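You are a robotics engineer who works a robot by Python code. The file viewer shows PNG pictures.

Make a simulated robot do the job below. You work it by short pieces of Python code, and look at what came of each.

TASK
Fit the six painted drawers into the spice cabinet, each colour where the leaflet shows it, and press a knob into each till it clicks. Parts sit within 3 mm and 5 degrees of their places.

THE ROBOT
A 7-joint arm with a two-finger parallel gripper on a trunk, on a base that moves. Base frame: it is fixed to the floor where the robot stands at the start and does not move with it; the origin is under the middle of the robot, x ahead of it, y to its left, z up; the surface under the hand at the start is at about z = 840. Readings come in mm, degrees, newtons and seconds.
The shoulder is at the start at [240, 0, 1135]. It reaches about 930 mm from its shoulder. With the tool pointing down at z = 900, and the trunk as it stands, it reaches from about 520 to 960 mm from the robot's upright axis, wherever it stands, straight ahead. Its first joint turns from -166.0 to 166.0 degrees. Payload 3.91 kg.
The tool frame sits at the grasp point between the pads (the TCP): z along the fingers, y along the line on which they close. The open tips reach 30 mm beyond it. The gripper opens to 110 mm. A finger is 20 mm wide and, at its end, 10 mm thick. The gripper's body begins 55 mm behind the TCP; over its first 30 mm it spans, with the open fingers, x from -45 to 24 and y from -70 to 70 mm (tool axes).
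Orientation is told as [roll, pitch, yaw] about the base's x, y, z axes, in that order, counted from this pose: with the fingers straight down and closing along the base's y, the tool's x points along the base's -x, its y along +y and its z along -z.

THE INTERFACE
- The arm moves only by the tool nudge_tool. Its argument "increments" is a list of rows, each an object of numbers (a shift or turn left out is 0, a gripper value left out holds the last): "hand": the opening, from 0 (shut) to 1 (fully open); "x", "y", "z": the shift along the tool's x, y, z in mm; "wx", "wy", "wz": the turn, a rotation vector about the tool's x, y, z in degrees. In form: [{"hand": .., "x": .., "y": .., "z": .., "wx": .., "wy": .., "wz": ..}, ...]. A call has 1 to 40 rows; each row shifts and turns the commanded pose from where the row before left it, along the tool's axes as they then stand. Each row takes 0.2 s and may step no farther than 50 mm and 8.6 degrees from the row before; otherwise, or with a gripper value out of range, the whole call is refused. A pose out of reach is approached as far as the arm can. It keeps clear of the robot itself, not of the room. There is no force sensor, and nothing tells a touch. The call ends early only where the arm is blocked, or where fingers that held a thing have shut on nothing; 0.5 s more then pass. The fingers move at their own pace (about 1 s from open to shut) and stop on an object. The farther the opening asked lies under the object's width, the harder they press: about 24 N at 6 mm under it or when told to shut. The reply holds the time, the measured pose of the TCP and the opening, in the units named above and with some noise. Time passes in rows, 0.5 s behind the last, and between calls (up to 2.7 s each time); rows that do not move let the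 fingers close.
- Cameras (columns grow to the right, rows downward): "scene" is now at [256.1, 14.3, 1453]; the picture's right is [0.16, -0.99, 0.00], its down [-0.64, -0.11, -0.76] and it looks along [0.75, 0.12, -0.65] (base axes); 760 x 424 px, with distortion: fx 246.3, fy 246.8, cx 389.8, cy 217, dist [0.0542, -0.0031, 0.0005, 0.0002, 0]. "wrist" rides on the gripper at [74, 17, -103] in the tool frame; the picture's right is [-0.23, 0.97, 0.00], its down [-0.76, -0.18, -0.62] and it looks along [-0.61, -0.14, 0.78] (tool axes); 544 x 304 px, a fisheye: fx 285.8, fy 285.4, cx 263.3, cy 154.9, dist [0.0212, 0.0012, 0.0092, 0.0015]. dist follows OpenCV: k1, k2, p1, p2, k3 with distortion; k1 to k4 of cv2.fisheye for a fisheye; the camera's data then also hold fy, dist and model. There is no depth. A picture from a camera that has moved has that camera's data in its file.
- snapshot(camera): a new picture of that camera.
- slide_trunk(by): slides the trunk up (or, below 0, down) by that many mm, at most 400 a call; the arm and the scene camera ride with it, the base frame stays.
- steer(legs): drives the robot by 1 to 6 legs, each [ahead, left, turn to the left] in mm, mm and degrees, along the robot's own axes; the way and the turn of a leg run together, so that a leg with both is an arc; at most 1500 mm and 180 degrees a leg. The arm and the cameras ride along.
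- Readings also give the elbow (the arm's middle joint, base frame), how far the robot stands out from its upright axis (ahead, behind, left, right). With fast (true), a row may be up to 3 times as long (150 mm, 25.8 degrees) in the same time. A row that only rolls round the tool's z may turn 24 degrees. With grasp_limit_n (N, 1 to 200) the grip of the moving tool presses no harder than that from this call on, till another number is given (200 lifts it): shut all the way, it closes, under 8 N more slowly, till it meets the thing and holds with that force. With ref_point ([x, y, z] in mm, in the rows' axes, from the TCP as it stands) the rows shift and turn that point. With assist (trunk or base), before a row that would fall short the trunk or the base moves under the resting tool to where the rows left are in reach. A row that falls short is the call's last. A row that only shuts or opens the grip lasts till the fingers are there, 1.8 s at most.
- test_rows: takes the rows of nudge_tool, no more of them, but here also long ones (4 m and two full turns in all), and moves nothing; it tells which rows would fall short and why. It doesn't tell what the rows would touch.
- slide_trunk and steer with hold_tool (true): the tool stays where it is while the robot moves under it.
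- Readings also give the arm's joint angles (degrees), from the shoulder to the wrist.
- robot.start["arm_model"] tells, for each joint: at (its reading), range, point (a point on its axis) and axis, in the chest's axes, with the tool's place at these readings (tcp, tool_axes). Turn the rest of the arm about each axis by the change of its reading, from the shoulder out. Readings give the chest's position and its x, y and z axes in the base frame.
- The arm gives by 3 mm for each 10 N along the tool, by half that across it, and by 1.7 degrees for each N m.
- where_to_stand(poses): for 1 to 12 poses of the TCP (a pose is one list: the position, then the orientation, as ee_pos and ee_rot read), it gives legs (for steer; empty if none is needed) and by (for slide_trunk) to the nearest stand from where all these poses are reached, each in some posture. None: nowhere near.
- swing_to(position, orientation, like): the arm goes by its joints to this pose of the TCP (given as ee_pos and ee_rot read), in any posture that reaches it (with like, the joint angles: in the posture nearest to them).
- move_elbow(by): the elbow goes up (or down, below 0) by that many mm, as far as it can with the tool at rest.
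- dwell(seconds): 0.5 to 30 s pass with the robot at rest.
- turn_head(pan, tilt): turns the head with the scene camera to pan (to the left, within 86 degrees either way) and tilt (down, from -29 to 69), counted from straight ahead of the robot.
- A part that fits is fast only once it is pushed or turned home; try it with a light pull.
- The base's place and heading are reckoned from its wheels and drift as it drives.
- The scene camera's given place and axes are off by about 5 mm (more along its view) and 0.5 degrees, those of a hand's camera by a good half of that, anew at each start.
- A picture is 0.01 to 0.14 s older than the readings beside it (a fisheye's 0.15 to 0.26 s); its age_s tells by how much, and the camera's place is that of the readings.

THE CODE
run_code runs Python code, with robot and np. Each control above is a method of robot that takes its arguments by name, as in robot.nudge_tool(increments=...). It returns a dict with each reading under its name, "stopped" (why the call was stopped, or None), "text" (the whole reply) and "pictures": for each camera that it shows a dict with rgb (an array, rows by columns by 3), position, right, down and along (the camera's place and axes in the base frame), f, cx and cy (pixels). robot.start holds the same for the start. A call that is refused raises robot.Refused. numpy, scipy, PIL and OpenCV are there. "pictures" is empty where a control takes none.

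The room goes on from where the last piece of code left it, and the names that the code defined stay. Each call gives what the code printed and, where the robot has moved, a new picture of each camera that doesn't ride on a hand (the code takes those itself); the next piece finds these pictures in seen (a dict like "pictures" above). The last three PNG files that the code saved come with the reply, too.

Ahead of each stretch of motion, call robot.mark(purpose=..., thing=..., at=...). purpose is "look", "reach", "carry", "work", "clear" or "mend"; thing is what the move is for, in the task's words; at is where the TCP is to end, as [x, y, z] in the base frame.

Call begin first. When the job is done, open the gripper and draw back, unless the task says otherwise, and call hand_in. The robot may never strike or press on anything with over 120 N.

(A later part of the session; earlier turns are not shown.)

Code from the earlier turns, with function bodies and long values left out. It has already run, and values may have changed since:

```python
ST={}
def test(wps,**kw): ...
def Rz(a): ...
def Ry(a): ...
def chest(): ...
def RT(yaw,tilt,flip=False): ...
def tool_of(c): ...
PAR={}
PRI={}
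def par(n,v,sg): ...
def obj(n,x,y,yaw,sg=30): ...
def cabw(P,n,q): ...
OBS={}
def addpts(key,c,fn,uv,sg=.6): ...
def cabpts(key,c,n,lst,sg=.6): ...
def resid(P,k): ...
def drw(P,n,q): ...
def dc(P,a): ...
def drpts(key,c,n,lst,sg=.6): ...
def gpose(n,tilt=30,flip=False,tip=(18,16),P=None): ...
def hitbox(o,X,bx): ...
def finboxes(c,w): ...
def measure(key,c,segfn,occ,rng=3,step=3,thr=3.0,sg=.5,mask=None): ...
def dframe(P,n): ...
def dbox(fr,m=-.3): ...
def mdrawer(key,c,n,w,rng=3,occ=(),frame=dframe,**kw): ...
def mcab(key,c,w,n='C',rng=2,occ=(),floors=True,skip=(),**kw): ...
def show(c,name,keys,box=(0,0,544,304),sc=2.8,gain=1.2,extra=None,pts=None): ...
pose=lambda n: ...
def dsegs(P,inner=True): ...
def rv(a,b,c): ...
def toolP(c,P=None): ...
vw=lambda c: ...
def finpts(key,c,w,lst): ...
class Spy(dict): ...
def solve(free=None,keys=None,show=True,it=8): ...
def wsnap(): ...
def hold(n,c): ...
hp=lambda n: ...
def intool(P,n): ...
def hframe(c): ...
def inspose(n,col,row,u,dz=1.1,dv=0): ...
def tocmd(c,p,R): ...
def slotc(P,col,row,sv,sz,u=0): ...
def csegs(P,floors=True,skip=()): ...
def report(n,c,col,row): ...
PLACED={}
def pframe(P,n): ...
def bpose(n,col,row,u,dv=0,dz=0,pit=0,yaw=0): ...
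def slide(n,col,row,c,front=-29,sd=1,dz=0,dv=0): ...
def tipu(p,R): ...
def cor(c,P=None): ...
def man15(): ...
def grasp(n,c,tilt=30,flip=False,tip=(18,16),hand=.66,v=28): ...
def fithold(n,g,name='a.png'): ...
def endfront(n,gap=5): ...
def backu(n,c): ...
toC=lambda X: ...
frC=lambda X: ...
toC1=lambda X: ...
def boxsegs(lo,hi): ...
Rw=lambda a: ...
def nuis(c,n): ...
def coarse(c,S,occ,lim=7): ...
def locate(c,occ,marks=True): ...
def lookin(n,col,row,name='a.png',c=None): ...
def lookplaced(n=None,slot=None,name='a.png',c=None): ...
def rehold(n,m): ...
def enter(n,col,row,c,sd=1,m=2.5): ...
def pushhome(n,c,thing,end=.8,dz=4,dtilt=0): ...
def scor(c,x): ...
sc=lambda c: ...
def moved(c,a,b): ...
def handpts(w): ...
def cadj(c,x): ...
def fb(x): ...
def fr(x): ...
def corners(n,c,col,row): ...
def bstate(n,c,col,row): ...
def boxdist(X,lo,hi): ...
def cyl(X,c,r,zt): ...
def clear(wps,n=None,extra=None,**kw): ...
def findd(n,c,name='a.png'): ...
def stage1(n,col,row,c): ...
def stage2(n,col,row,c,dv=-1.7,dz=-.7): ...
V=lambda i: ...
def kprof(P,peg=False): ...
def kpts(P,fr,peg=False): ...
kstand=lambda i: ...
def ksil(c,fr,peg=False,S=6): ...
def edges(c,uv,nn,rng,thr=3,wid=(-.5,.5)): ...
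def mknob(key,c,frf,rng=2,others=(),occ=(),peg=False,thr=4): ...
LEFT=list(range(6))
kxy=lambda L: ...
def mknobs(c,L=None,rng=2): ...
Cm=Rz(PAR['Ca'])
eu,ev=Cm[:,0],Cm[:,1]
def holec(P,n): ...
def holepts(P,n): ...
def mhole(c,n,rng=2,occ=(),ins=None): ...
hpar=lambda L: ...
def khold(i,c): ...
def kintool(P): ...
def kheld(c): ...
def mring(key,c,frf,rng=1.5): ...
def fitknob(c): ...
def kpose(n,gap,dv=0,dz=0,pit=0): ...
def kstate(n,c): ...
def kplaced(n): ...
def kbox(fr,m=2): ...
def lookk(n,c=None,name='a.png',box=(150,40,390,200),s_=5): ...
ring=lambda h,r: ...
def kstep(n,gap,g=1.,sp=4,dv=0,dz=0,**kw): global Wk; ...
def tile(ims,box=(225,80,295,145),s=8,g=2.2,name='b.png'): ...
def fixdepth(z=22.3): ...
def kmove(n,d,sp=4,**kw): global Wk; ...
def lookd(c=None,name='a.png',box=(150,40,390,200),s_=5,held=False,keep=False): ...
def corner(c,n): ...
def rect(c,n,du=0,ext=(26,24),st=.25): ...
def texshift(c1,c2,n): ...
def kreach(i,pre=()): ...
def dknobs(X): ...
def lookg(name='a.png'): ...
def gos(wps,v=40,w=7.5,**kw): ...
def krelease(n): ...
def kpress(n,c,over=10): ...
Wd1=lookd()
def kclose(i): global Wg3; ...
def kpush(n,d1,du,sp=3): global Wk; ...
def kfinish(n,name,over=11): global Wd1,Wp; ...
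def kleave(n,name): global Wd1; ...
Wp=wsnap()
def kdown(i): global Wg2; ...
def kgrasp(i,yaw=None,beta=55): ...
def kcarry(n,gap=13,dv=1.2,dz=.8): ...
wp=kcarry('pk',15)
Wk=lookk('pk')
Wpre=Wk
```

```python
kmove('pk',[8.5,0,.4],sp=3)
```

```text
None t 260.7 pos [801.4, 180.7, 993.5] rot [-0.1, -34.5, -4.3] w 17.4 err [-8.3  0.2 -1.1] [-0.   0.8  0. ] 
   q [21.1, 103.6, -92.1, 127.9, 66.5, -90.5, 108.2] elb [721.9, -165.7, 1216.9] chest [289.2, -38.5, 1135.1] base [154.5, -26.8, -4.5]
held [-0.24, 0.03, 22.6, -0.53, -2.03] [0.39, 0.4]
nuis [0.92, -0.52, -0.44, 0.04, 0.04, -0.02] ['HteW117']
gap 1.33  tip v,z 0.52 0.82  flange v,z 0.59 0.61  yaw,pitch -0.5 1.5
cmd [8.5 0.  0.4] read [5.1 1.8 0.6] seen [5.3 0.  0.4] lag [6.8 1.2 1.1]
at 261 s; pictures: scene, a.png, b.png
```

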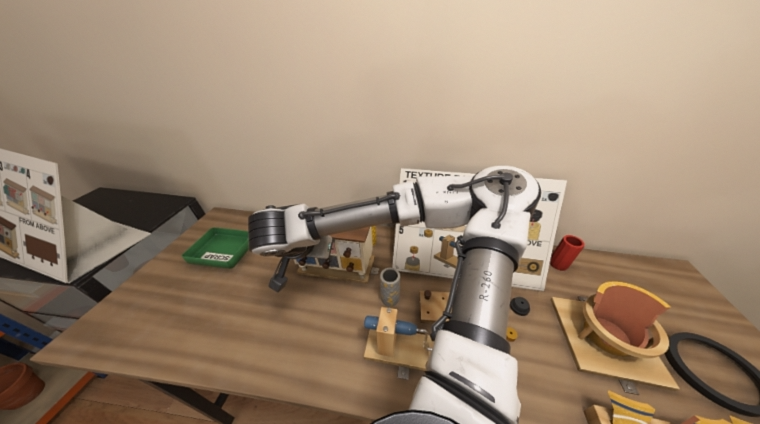

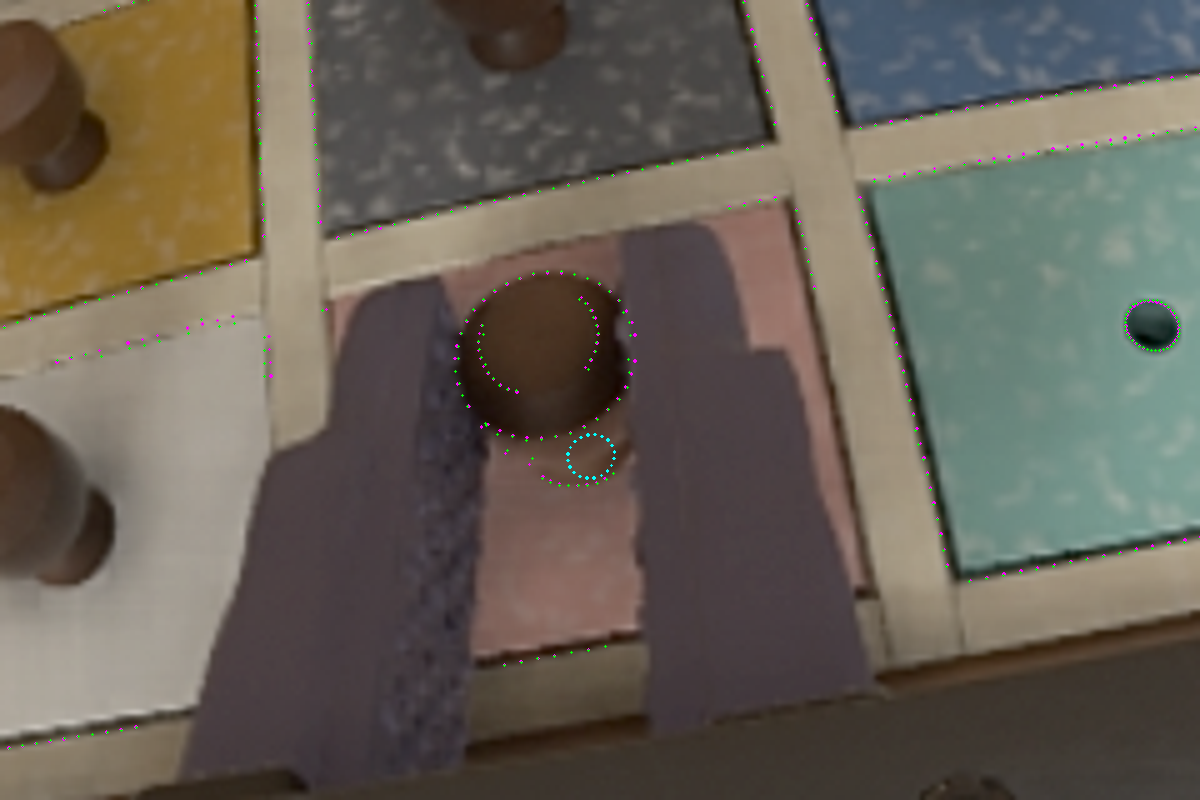

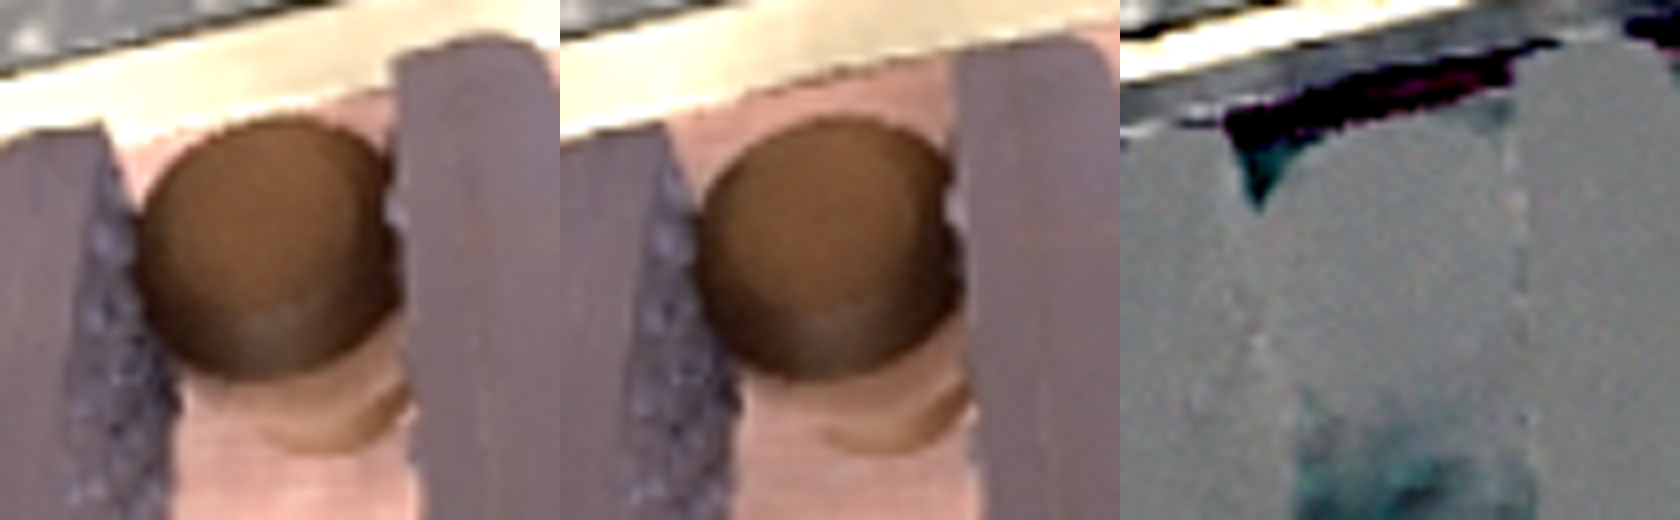

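```python
kmove('pk',[-10.5,0,0],sp=7);_=texshift(Wpre,Wk,'pk')
```

```text
None t 261.8 pos [797.3, 181.5, 993.1] rot [-0.1, -35.4, -4.5] w 17.4 err [-1.9  0.2 -1.5] [-0.1 -0.1 -0.2] 
   q [20.7, 103.6, -92.1, 129.0, 65.8, -91.4, 109.7] elb [725.6, -165.2, 1218.2] chest [291.0, -36.9, 1134.1] base [154.6, -26.8, -4.5]
held [-0.07, -0.04, 22.59, -0.92, -1.74] [0.39, 0.35]
nuis [1.56, -0.49, 0.13, 0.06, 0.04, 0.0] ['HteW118']
gap 4.74  tip v,z 0.80 0.90  flange v,z 0.94 0.63  yaw,pitch -1.0 1.9
cmd [-10.5   0.    0. ] read [-4.2  0.5 -0.4] seen [-3.5  0.6 -0.2] lag [-0.2  0.7  1.3]
code98:13: RuntimeWarning: invalid value encountered in log
  x=np.log(x.sum(-1)+x[...,2]*3+5);w=mm.astype(float);return (gaussian_filter(x,1)-gaussian_filter(x*w,8)/(gaussian_filter(w,8)+1e-6))*w
ncc 0.56 dv -1.55 dz -3.33  => du -11.05 [-153.   20.   62.] 16.1
at 262 s; pictures: scene, a.png, b.png
```

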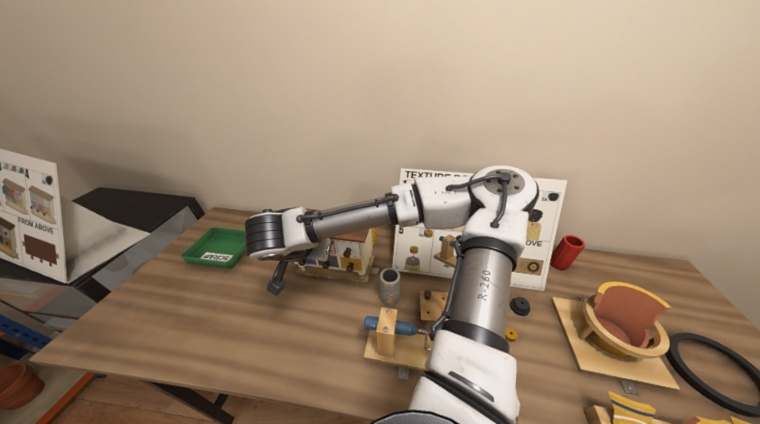

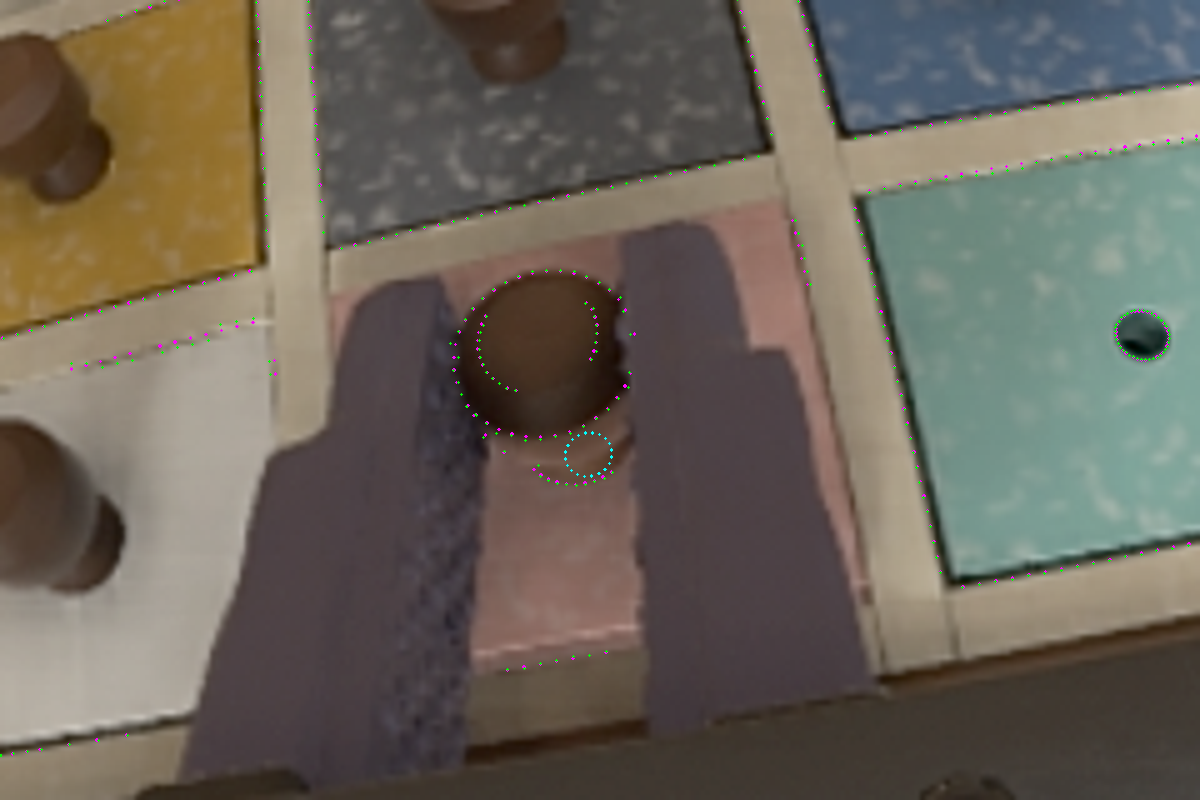

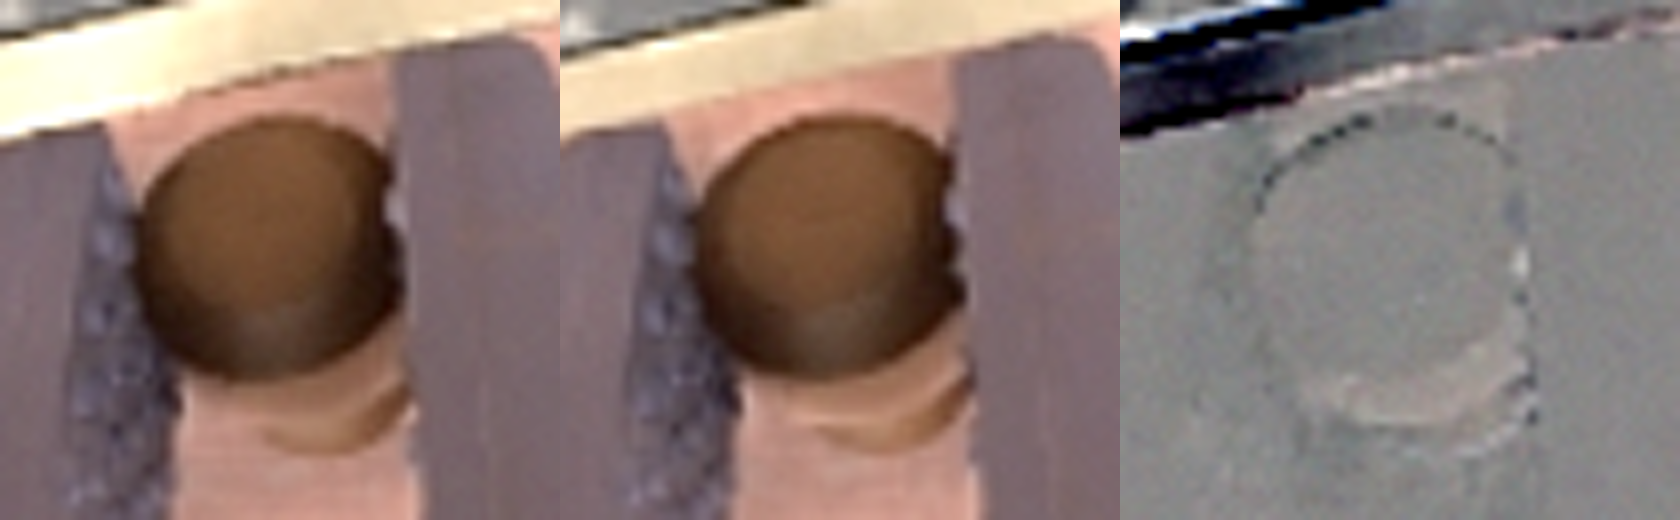

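```python
def kleave(n,name):
    global Wd1
    robot.mark(purpose='clear',thing='knob of the %s drawer'%name,at=(ST['p']-eu*24).round().tolist())
    gos([(ST['p']-eu*15,None,None,15),(ST['p']-eu*24,None,.27,8)])
    Wd1=lookd()
kfinish('pk','pink',11)
if corner(Wp,'pk')[0]>-24: kleave('pk','pink')
```

```text
corner [-8.9  1.2 -0.4] [-0.2  0.7  1.3]
None t 266.2 pos [783.8, 180.1, 993.1] rot [-0.1, -34.1, -3.8] w 0.0 err [-11.5   0.5  -1.9] [0.  1.2 0.5] 
   q [20.8, 103.9, -91.5, 130.3, 67.6, -91.5, 110.3] elb [720.9, -165.5, 1220.3] chest [289.3, -37.8, 1134.3] base [154.4, -26.8, -4.5]
corner [-23.76, 0.22, -0.68] lag [10.4 -0.1  1.5]
None t 267.5 pos [768.5, 180.8, 992.3] rot [-0.1, -35.4, -4.5] w 29.8 err [-2.9 -0.7 -2.7] [-0.1 -0.1 -0.2] 
   q [19.8, 104.6, -91.8, 132.6, 67.2, -93.1, 114.0] elb [723.9, -161.4, 1221.7] chest [291.4, -38.7, 1132.8] base [154.6, -26.8, -4.5]
ye gap 0.51 n 79 rms 0.34
ch gap 0.31 n 58 rms 0.40
bl gap 0.22 n 65 rms 0.54
wh gap 0.54 n 15 rms 0.10
pk gap 0.13 n 40 rms 0.76
nuis [2.44, 0.2, 0.45, 0.11, 0.05, 0.01] ['HteW120']
at 268 s; pictures: scene, a.png
```

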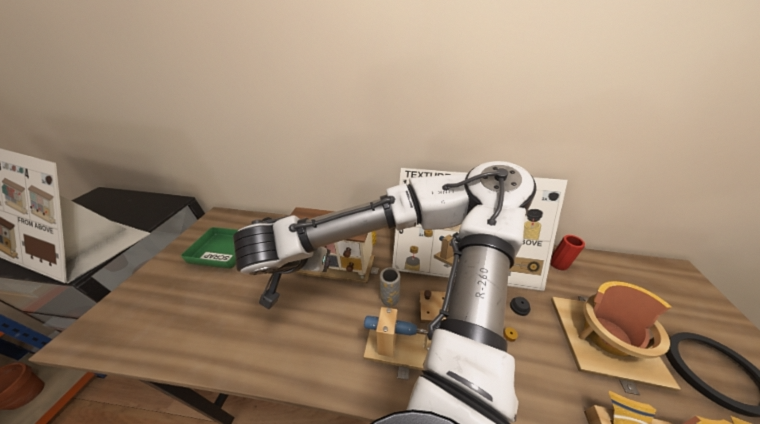

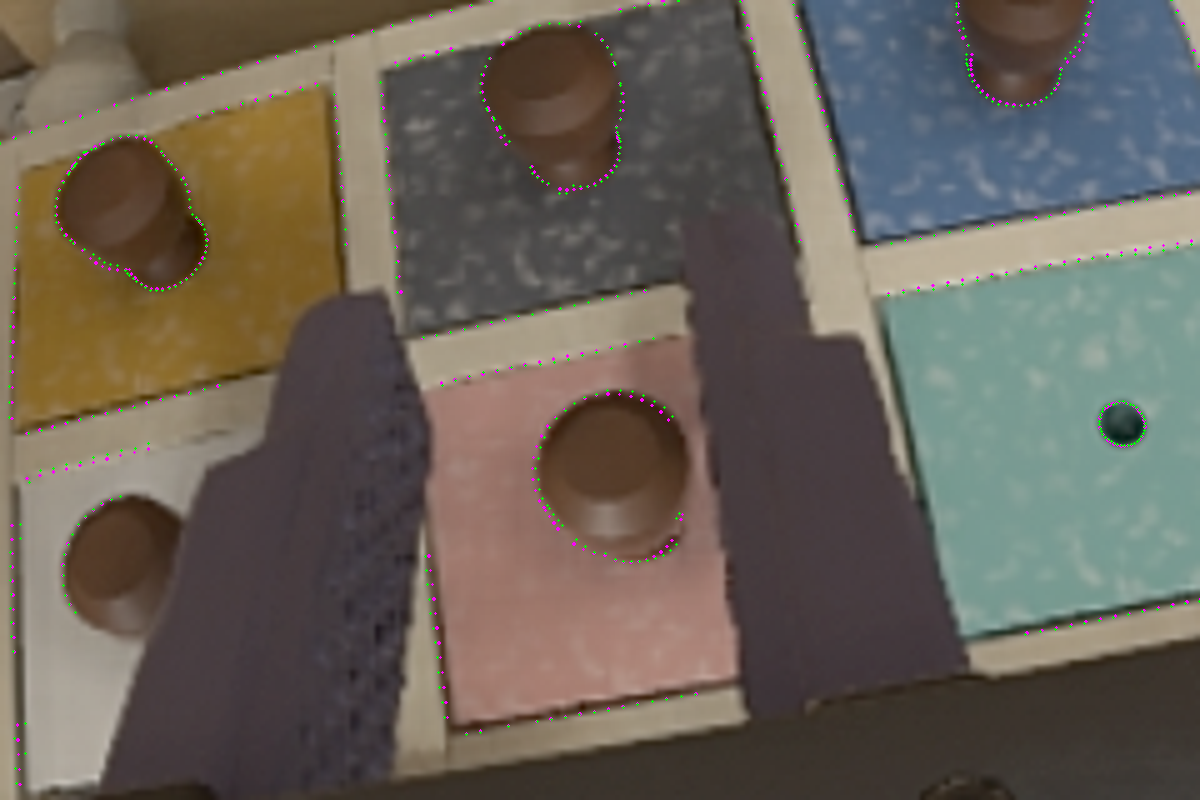

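```python
PAR['ppkv']+=.7
p,R=kgrasp(3)
wp=[(ST['p']-eu*12+[0,-25,18],None,None,32),([752,55,1040],RT(-35,3),.27),([768,-85,1025],RT(-64,-30)),(p+[2,-23,72],RT(-83,-52)),(p+[1,-12,34],R,None,25)]
clear(wp+[(*kgrasp(3),.235)]);test(wp+[(*kgrasp(3),.235)])
```

```text
{'cab': (39, '0/47'), 'sleeve': (59, '26/47'), 'rod': (62, '46/47'), 'post': (49, '24/47'), 'table': (21, '46/47'), 'leaf2': (37, '46/47'), 'pot': (103, '43/47'), 'handle': (65, '46/47'), 'cap': (80, '46/47'), 'knobs': (17, '0/47')} cab [39, 44, 44, 43, 44, 44, 44, 58, 74, 94, 118, 132, 147, 162, 158, 148]
21 rows
at 268 s; pictures: scene
```

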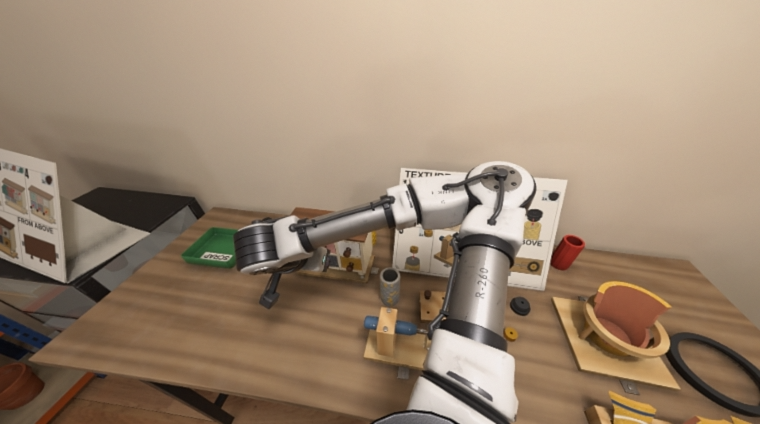

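```python
PAR['k3x']-=1.7;PAR['k3y']-=1.2;PAR['Kzb']+=.35
p,R=kgrasp(3)
wp=[(ST['p']-eu*12+[0,-25,18],None,None,32),([752,55,1040],RT(-35,3),.27),([768,-85,1025],RT(-64,-30)),(p+[2,-23,72],RT(-83,-52)),(p+[1,-12,34],R,None,25)]
robot.mark(purpose='reach',thing='knob',at=p.round().tolist())
gos(wp,v=44,w=8)
def lookg(name='a.png'):
    c=wsnap()
    for x in vw(c)[:3]:PRI[x]=(0,.8)
    for rng in(4,2,1.5):
        keys=mknobs(c,rng=rng)+(mring('KR'+c['_n'],c,kstand(LEFT[0]),rng) if rng<3 else[]);solve(vw(c),keys,show=False)
    print('nuis',np.round([PAR[x] for x in vw(c)],2).tolist(),{k:(len(OBS[k][2]),round(float(np.sqrt(np.mean(resid(PAR,k)**2))*OBS[k][4]),2)) for k in keys})
    show(c,name,keys,(150,40,390,200),5,gain=1.4)
    for k in keys:OBS.pop(k)
    return c
Wg=lookg()
```

```text
None t 271.8 pos [779.9, -129.2, 920.3] rot [-0.2, 54.9, -85.9] w 29.8 err [-2.4 -3.1 -0.7] [-0.1  0.1  0.3] 
   q [82.1, 61.5, -83.3, 107.6, 117.3, -88.7, 108.2] elb [442.6, -361.1, 963.6] chest [291.3, -38.1, 1134.8] base [154.6, -26.8, -4.5]
nuis [0.07, -0.16, 0.39, -0.01, -0.0, -0.0] {'K3W121': (48, 0.31), 'KRW121': (68, 0.32)}
at 272 s; pictures: scene, a.png
```

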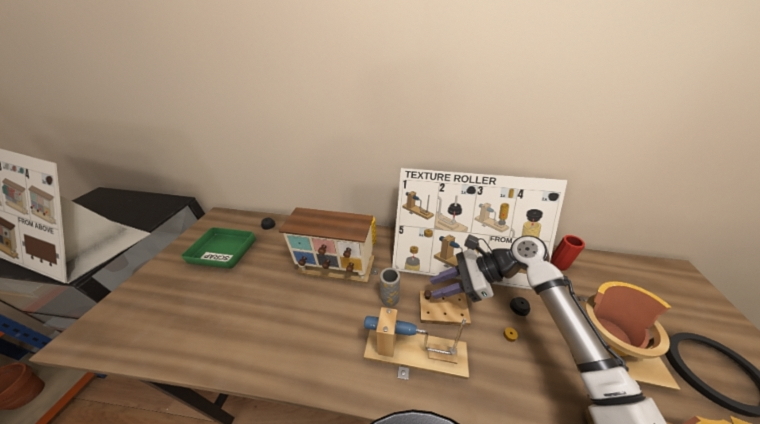

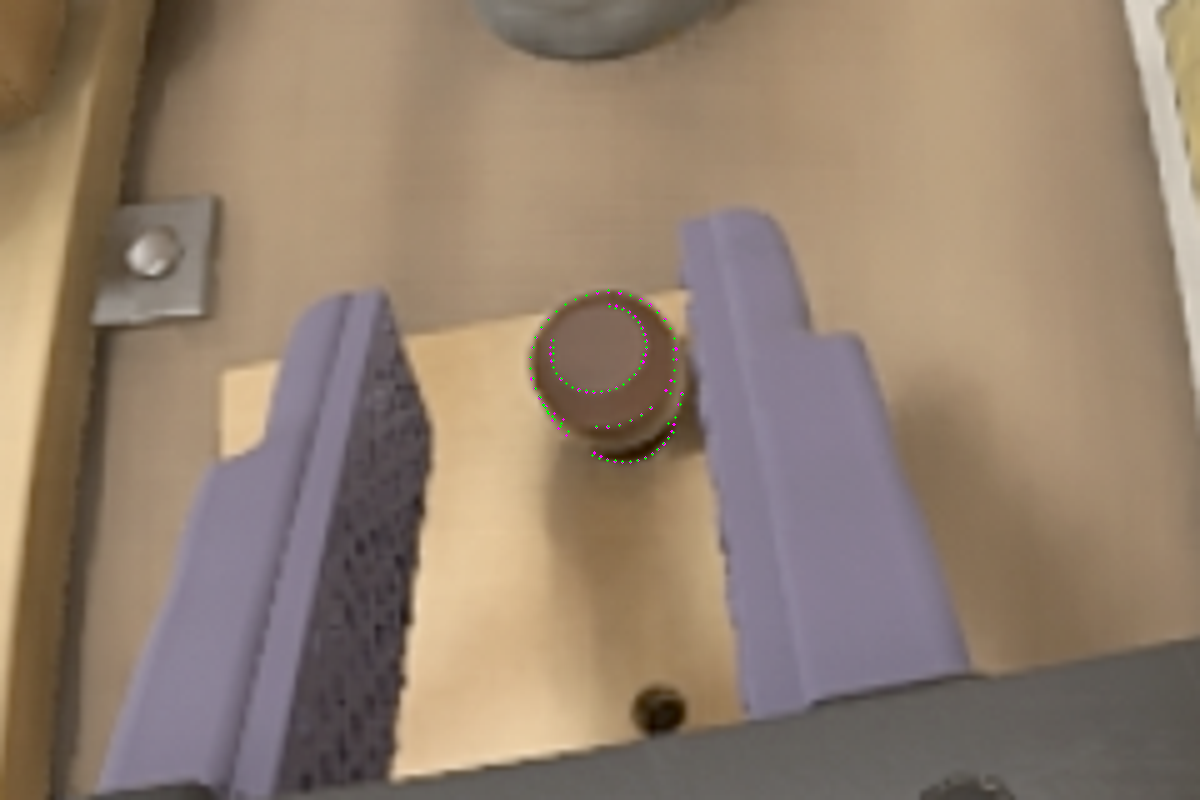

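```python
e=kdown(3)
if abs(e[0])<1.3 and np.linalg.norm(e)<3:
    kclose(3);wp=kcarry('te',15);clear(wp,extra=kpts(PAR,kintool(PAR),True));test(wp)
```

```text
None t 273.1 pos [781.9, -114.4, 887.1] rot [-0.2, 54.9, -86.4] w 26.3 err [-1.5 -2.8 -0.3] [-0.2  0.2 -0.1] 
   q [82.4, 58.4, -86.7, 107.5, 113.4, -86.7, 107.0] elb [441.0, -350.4, 947.9] chest [291.3, -38.1, 1134.7] base [154.6, -26.8, -4.5]
nuis [-0.31, 0.05, -0.95, -0.03, -0.03, 0.0] {'K3W122': (48, 0.38), 'KRW122': (70, 0.3)}
[1.15, 0.0, 21.06, 0.0, 0.0] [-0.1  0.1 -1.4]
None t 274.1 pos [781.9, -114.4, 887.2] rot [-0.2, 54.9, -86.4] w 17.5 err [-1.5 -2.8 -0.2] [-0.2  0.2 -0.1] 
   q [82.4, 58.4, -86.7, 107.5, 113.4, -86.7, 107.1] elb [441.0, -350.4, 947.9] chest [291.3, -38.1, 1134.7] base [154.6, -26.8, -4.5]
held [1.42, 0.1, 20.64, -0.08, 0.07] [0.39, 0.35]
{'cab': (6, '55/56'), 'sleeve': (43, '19/56'), 'rod': (55, '8/56'), 'post': (48, '17/56'), 'table': (15, '0/56'), 'leaf2': (38, '0/56'), 'pot': (106, '0/56'), 'handle': (64, '2/56'), 'cap': (84, '0/56'), 'knobs': (21, '45/56')} cab [148, 149, 141, 134, 129, 112, 92, 80, 75, 63, 48, 43, 41, 39, 38, 37, 36, 34, 10]
23 rows
at 274 s; pictures: scene, b.png, a.png
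```

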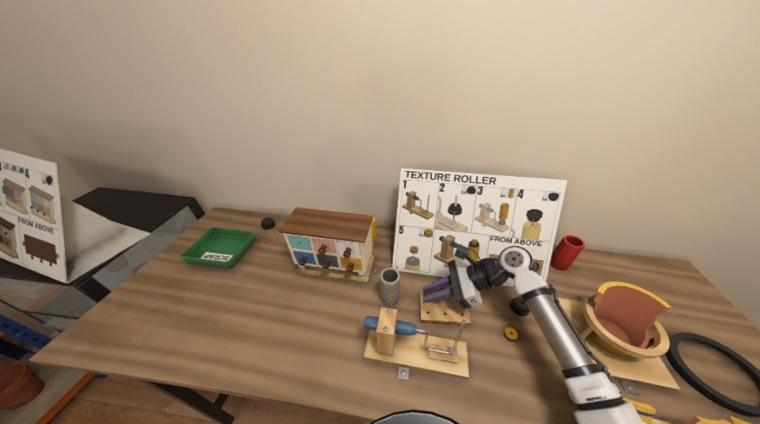

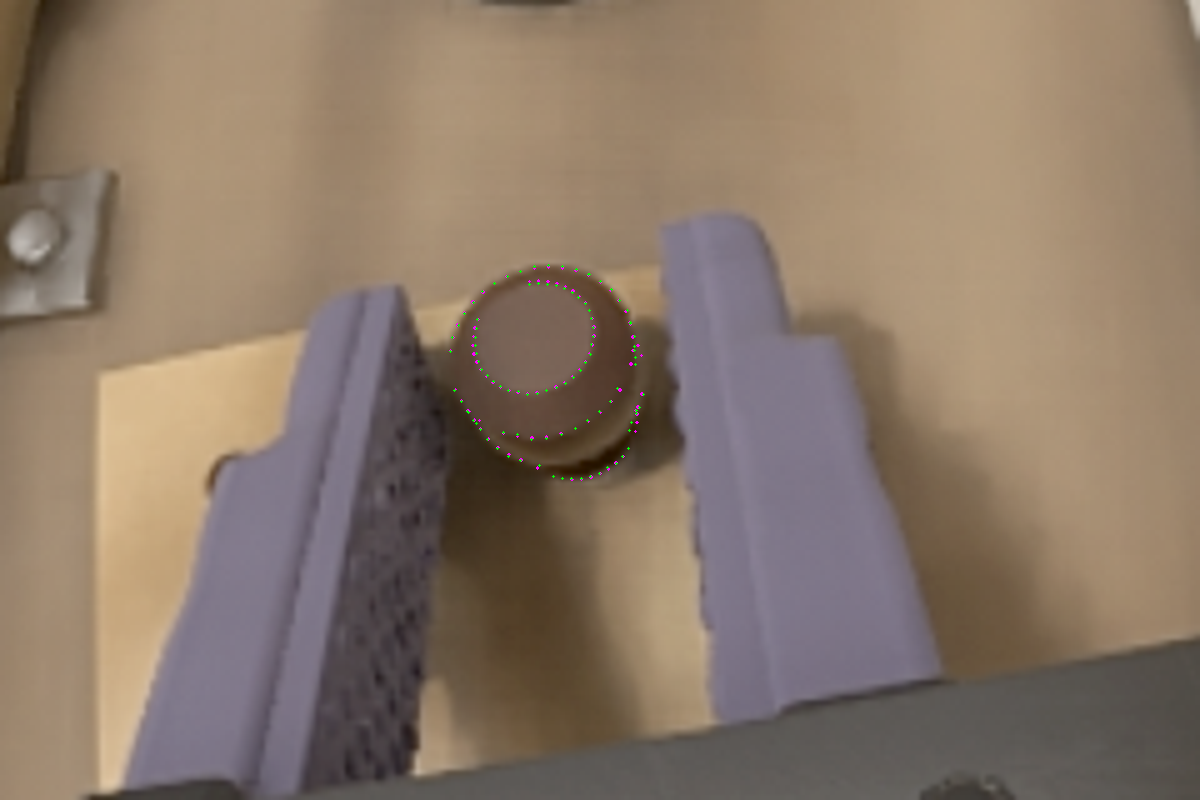

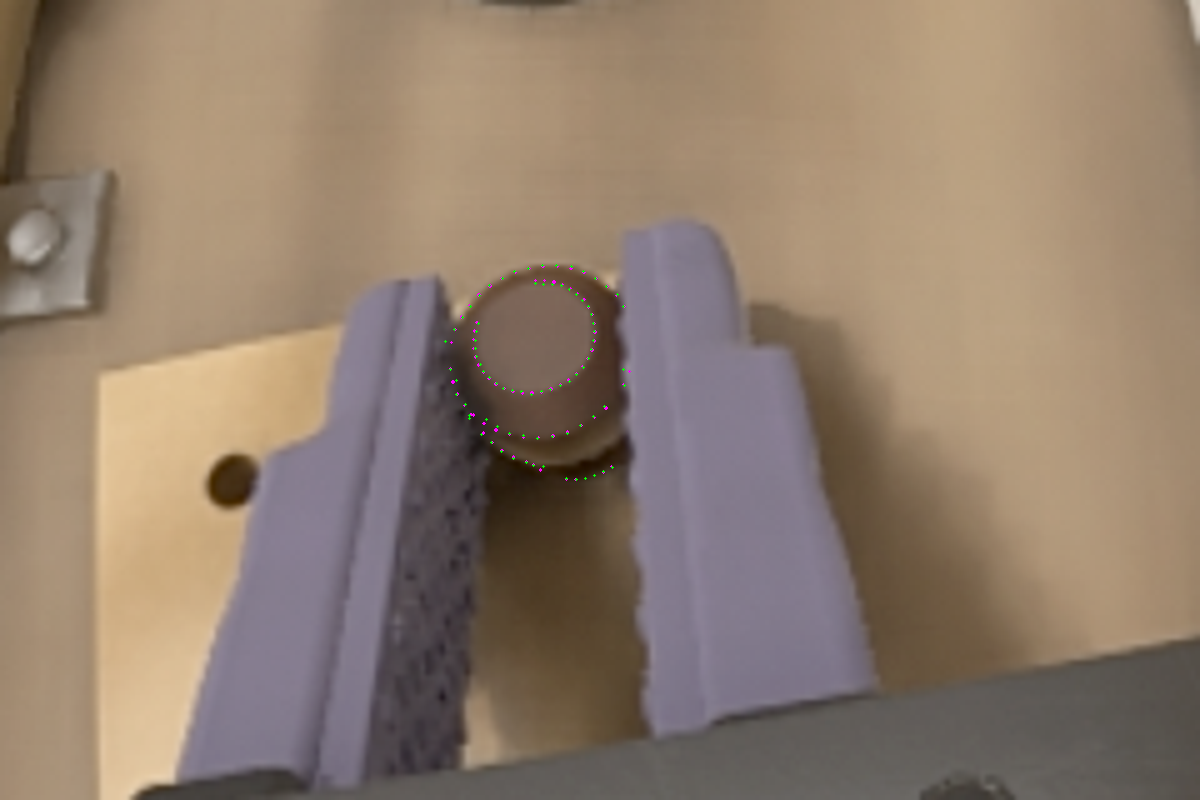

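```python
fixdepth(21.3);par('hkz',21.3,.05);par('hkx',PAR['hkx'],2);par('hka',0,1)
wp=kcarry('te',15,1.4,1.2)
robot.mark(purpose='carry',thing='knob for the teal drawer',at=kpose('te',0)[0].round().tolist())
gos(wp,v=44,w=8)
Wk=lookk('te');print('lag',Cm.T@(ST['p']-toolP(Wk)[0]))
show(Wk,'c.png',[],(245,115,295,155),16,gain=1.5,pts=holepts(PAR,'te'))
_=lookd(Wk,'b.png',(30,0,340,200),4,held=True)
```

```text
None t 279.0 pos [795.0, 247.0, 992.9] rot [-0.1, -35.0, -4.4] w 17.5 err [-0.8 -1.7 -1.3] [-0.1  0.2 -0.1] 
   q [9.1, 104.5, -94.3, 120.6, 67.8, -92.1, 112.4] elb [740.6, -98.3, 1222.5] chest [291.3, -38.1, 1135.1] base [154.6, -26.8, -4.5]
held [1.09, 0.01, 21.3, -0.1, -0.31] [0.39, 0.21]
nuis [0.92, 0.27, -0.03, -0.02, 0.04, -0.01] []
gap 14.18  tip v,z -0.76 -0.12  flange v,z -0.73 -0.14  yaw,pitch -0.2 0.2
lag [-0.9  2.   1.3]
ye gap -0.05 n 91 rms 0.25
ch gap 0.07 n 72 rms 0.37
bl gap 0.55 n 66 rms 0.45
wh gap -0.08 n 80 rms 0.37
pk gap 0.19 n 65 rms 0.37
nuis [0.92, 0.27, -0.03, -0.02, 0.04, -0.01] []
at 279 s; pictures: scene, a.png, c.png, b.png
```

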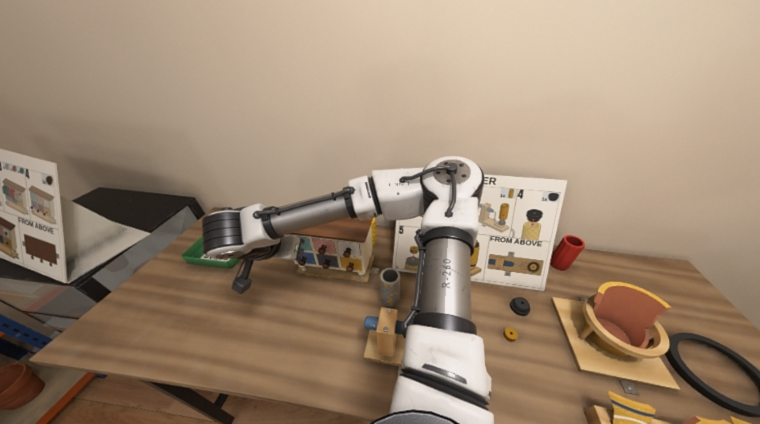

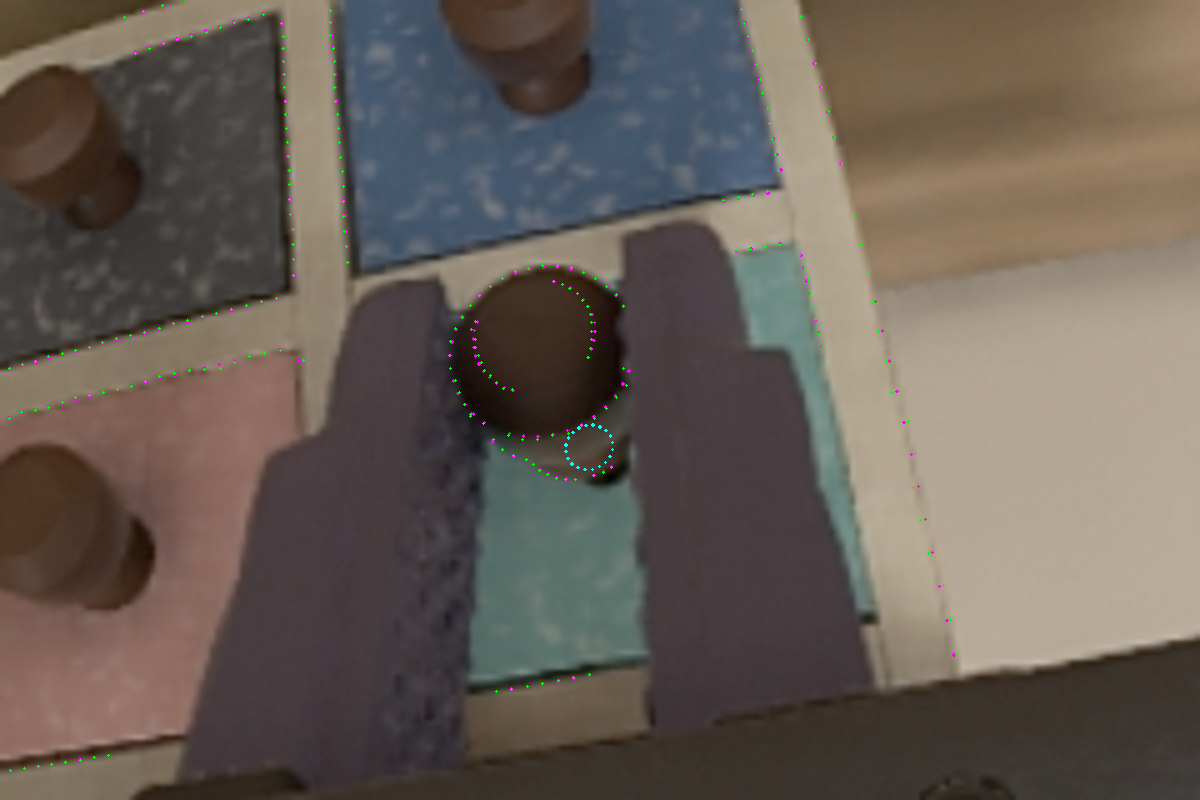

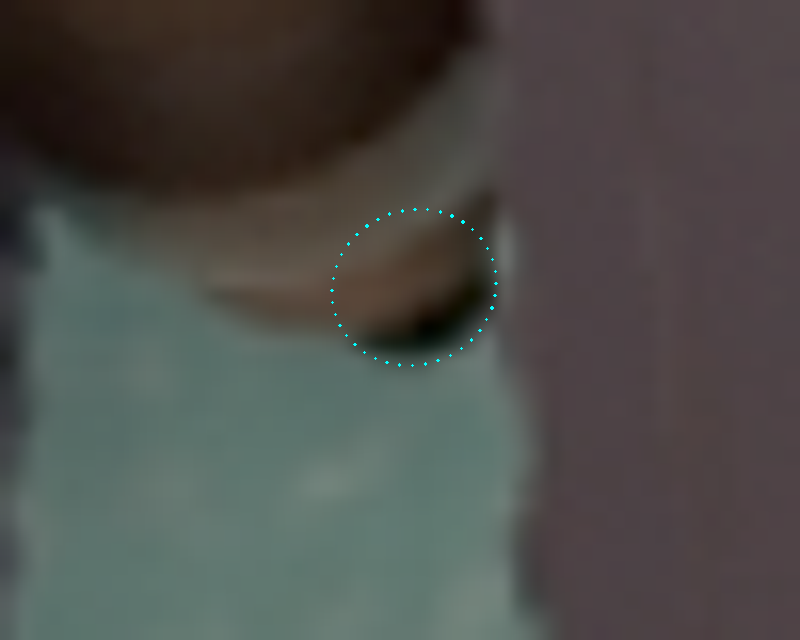

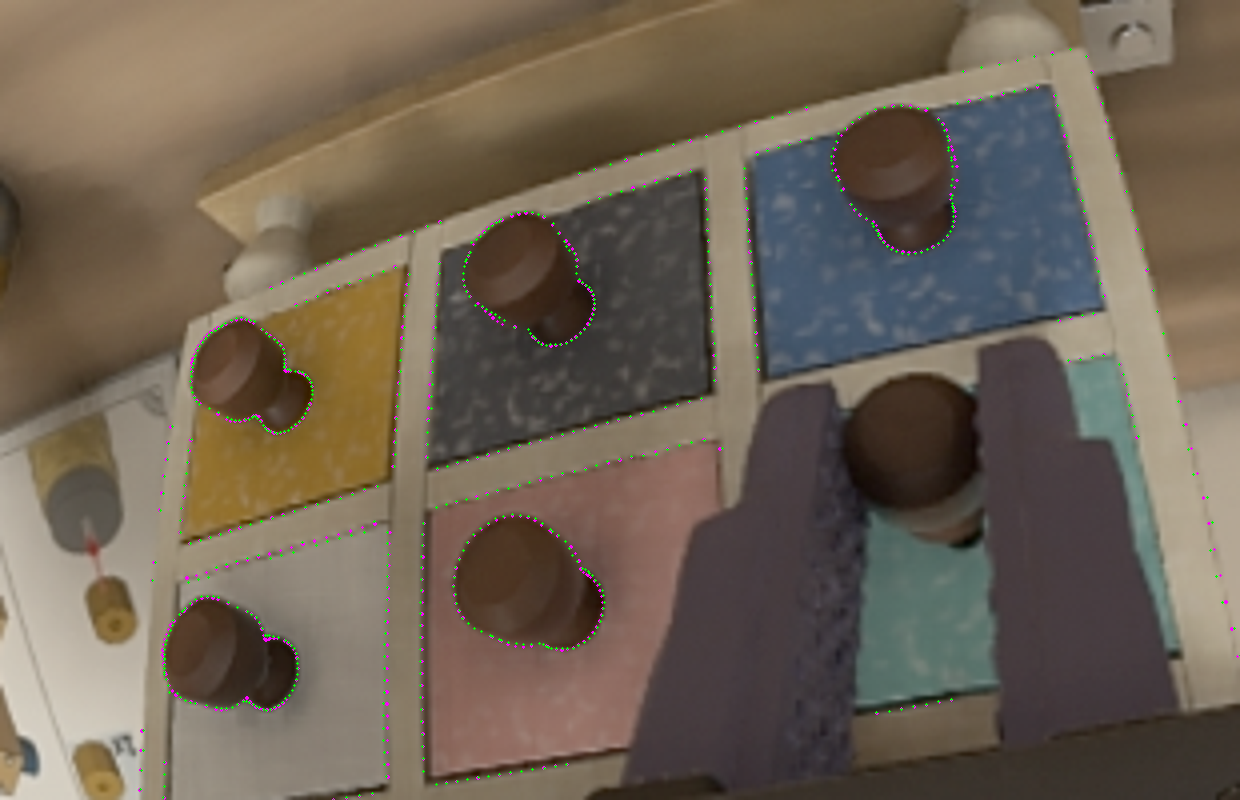

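```python
Wpre=Wk
robot.mark(purpose='work',thing='knob of the teal drawer',at=(ST['p']+eu*14).round().tolist())
kmove('te',[3.2,.8,.1],sp=4)
s=Wk['st']
if abs(s[1]-.1)<.8 and abs(s[2]-.2)<.8: kpush('te',[1.2,(.1-s[1])*.8,(.2-s[2])*.8],s[0]-4.7)
```

```text
None t 280.1 pos [797.7, 247.7, 993.2] rot [-0.1, -35.0, -4.4] w 17.5 err [-1.4 -1.5 -1.1] [-0.1  0.2 -0.1] 
   q [9.0, 104.4, -94.3, 120.1, 67.8, -92.0, 112.0] elb [739.9, -96.1, 1222.1] chest [291.3, -38.1, 1135.1] base [154.6, -26.8, -4.5]
held [1.07, 0.04, 21.29, -0.03, -0.77] [0.41, 0.51]
nuis [0.57, 0.29, -0.19, -0.01, 0.05, -0.01] []
gap 12.04  tip v,z 0.61 0.05  flange v,z 0.63 -0.03  yaw,pitch -0.1 0.6
cmd [3.2 0.8 0.1] read [2.6 0.9 0.3] seen [ 2.1  1.3 -0. ] lag [0.1 1.5 1.4]
None t 281.6 pos [803.1, 247.0, 992.9] rot [-0.1, -34.6, -4.4] w 17.5 err [-4.5 -1.2 -1.6] [-0.   0.6 -0.1] 
   q [9.3, 104.2, -94.2, 119.2, 68.0, -91.7, 110.8] elb [740.4, -96.7, 1218.6] chest [290.8, -38.2, 1135.2] base [154.5, -26.8, -4.5]
held [1.15, 0.04, 21.29, -0.04, -1.49] [0.43, 0.39]
nuis [0.14, 0.23, 0.6, -0.02, 0.05, 0.01] []
gap 6.64  tip v,z 0.26 0.55  flange v,z 0.28 0.42  yaw,pitch -0.1 0.9
seen [ 5.6 -0.3  0.5] lag [3.1 1.4 1.1]
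at 282 s; pictures: scene, a.png, b.png
```

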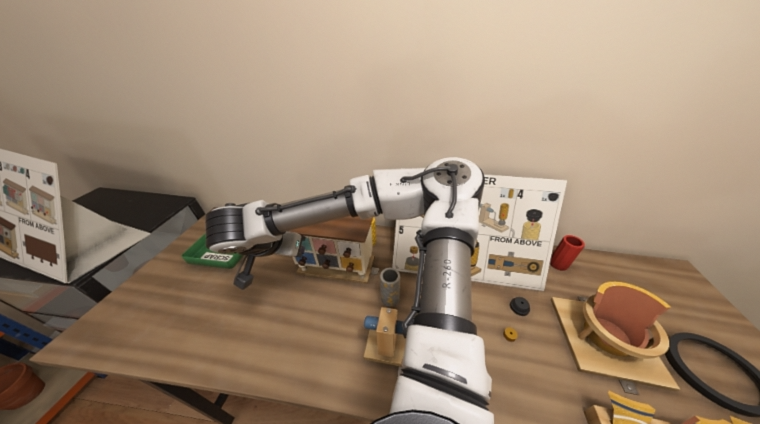

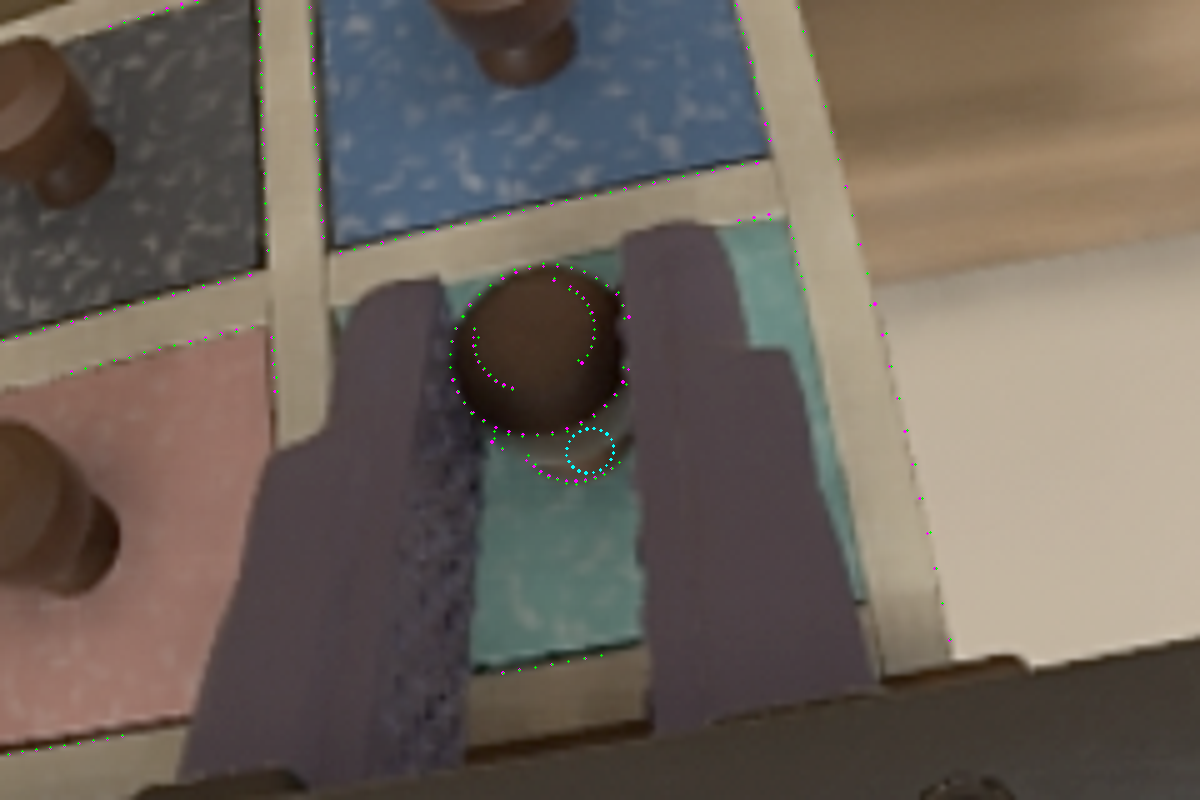

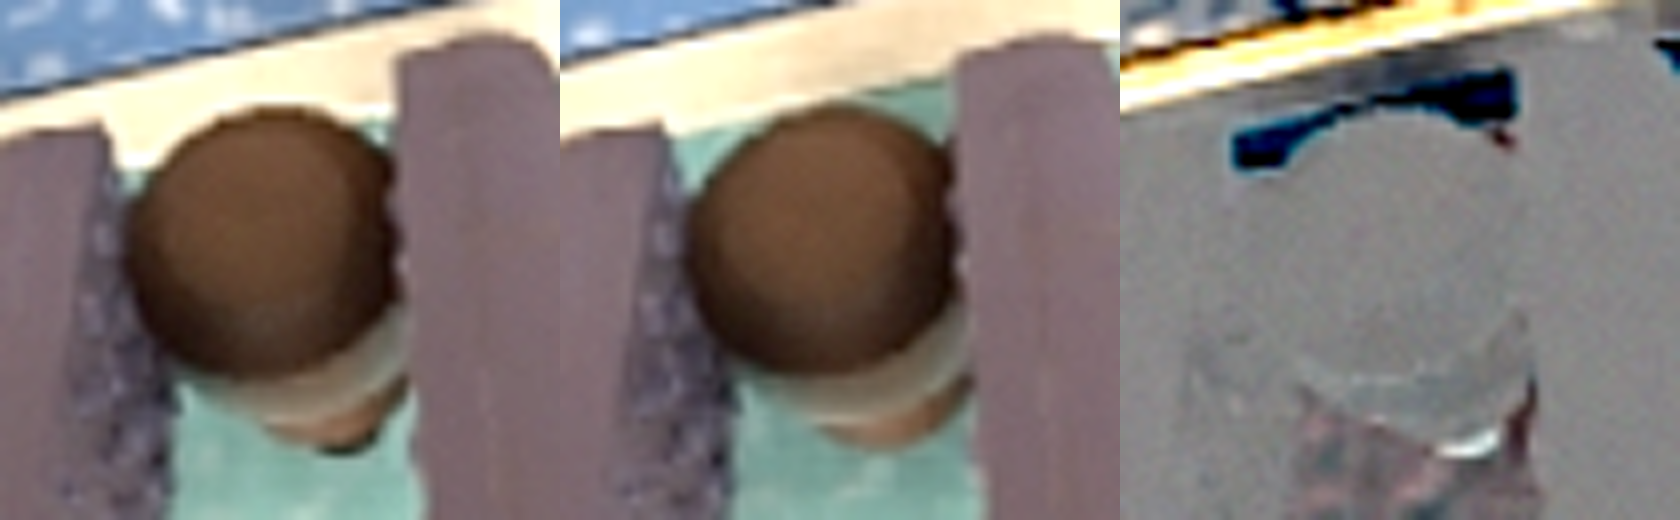

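```python
kmove('te',[8.7,0,0],sp=3)
if Wk['st'][0]<1.9: kmove('te',[-10.5,0,0],sp=7);_=texshift(Wpre,Wk,'te')
```

```text
None t 283.1 pos [808.2, 247.2, 993.1] rot [-0.3, -34.1, -4.2] w 17.5 err [-8.  -0.3 -1.4] [-0.2  1.1  0. ] 
   q [9.6, 103.9, -94.0, 118.3, 68.1, -91.2, 109.5] elb [738.2, -99.4, 1220.0] chest [291.3, -38.5, 1134.6] base [154.5, -26.8, -4.5]
held [1.11, -0.0, 21.29, -0.53, -0.85] [0.37, 0.32]
nuis [1.17, 0.07, 0.36, -0.01, 0.04, 0.02] []
gap 1.42  tip v,z 0.27 0.29  flange v,z 0.34 0.31  yaw,pitch -0.5 -0.1
cmd [8.7 0.  0. ] read [5.1 0.6 0.2] seen [5.3 0.2 0.3] lag [6.5 1.2 0.8]
None t 284.8 pos [804.7, 247.6, 994.4] rot [-0.2, -35.0, -4.7] w 17.5 err [-1.1 -0.7 -0.1] [-0.1  0.2 -0.4] 
   q [9.1, 104.6, -94.5, 119.2, 67.8, -91.5, 111.3] elb [738.2, -94.5, 1225.8] chest [290.6, -39.2, 1134.6] base [154.6, -26.8, -4.5]
held [1.13, 0.04, 21.29, -0.26, -0.97] [0.36, 0.41]
nuis [1.33, 0.01, -0.92, -0.0, 0.06, 0.07] []
gap 4.61  tip v,z 0.38 0.40  flange v,z 0.47 0.29  yaw,pitch -0.6 0.8
cmd [-10.5   0.    0. ] read [-3.5  0.1  1.3] seen [-3.4  0.1 -0.4] lag [-0.6  1.1  1.2]
ncc 0.82 dv -0.45 dz -0.83  => du -2.47 [-151.   20.   63.] 12.1
at 285 s; pictures: scene, a.png, b.png
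```

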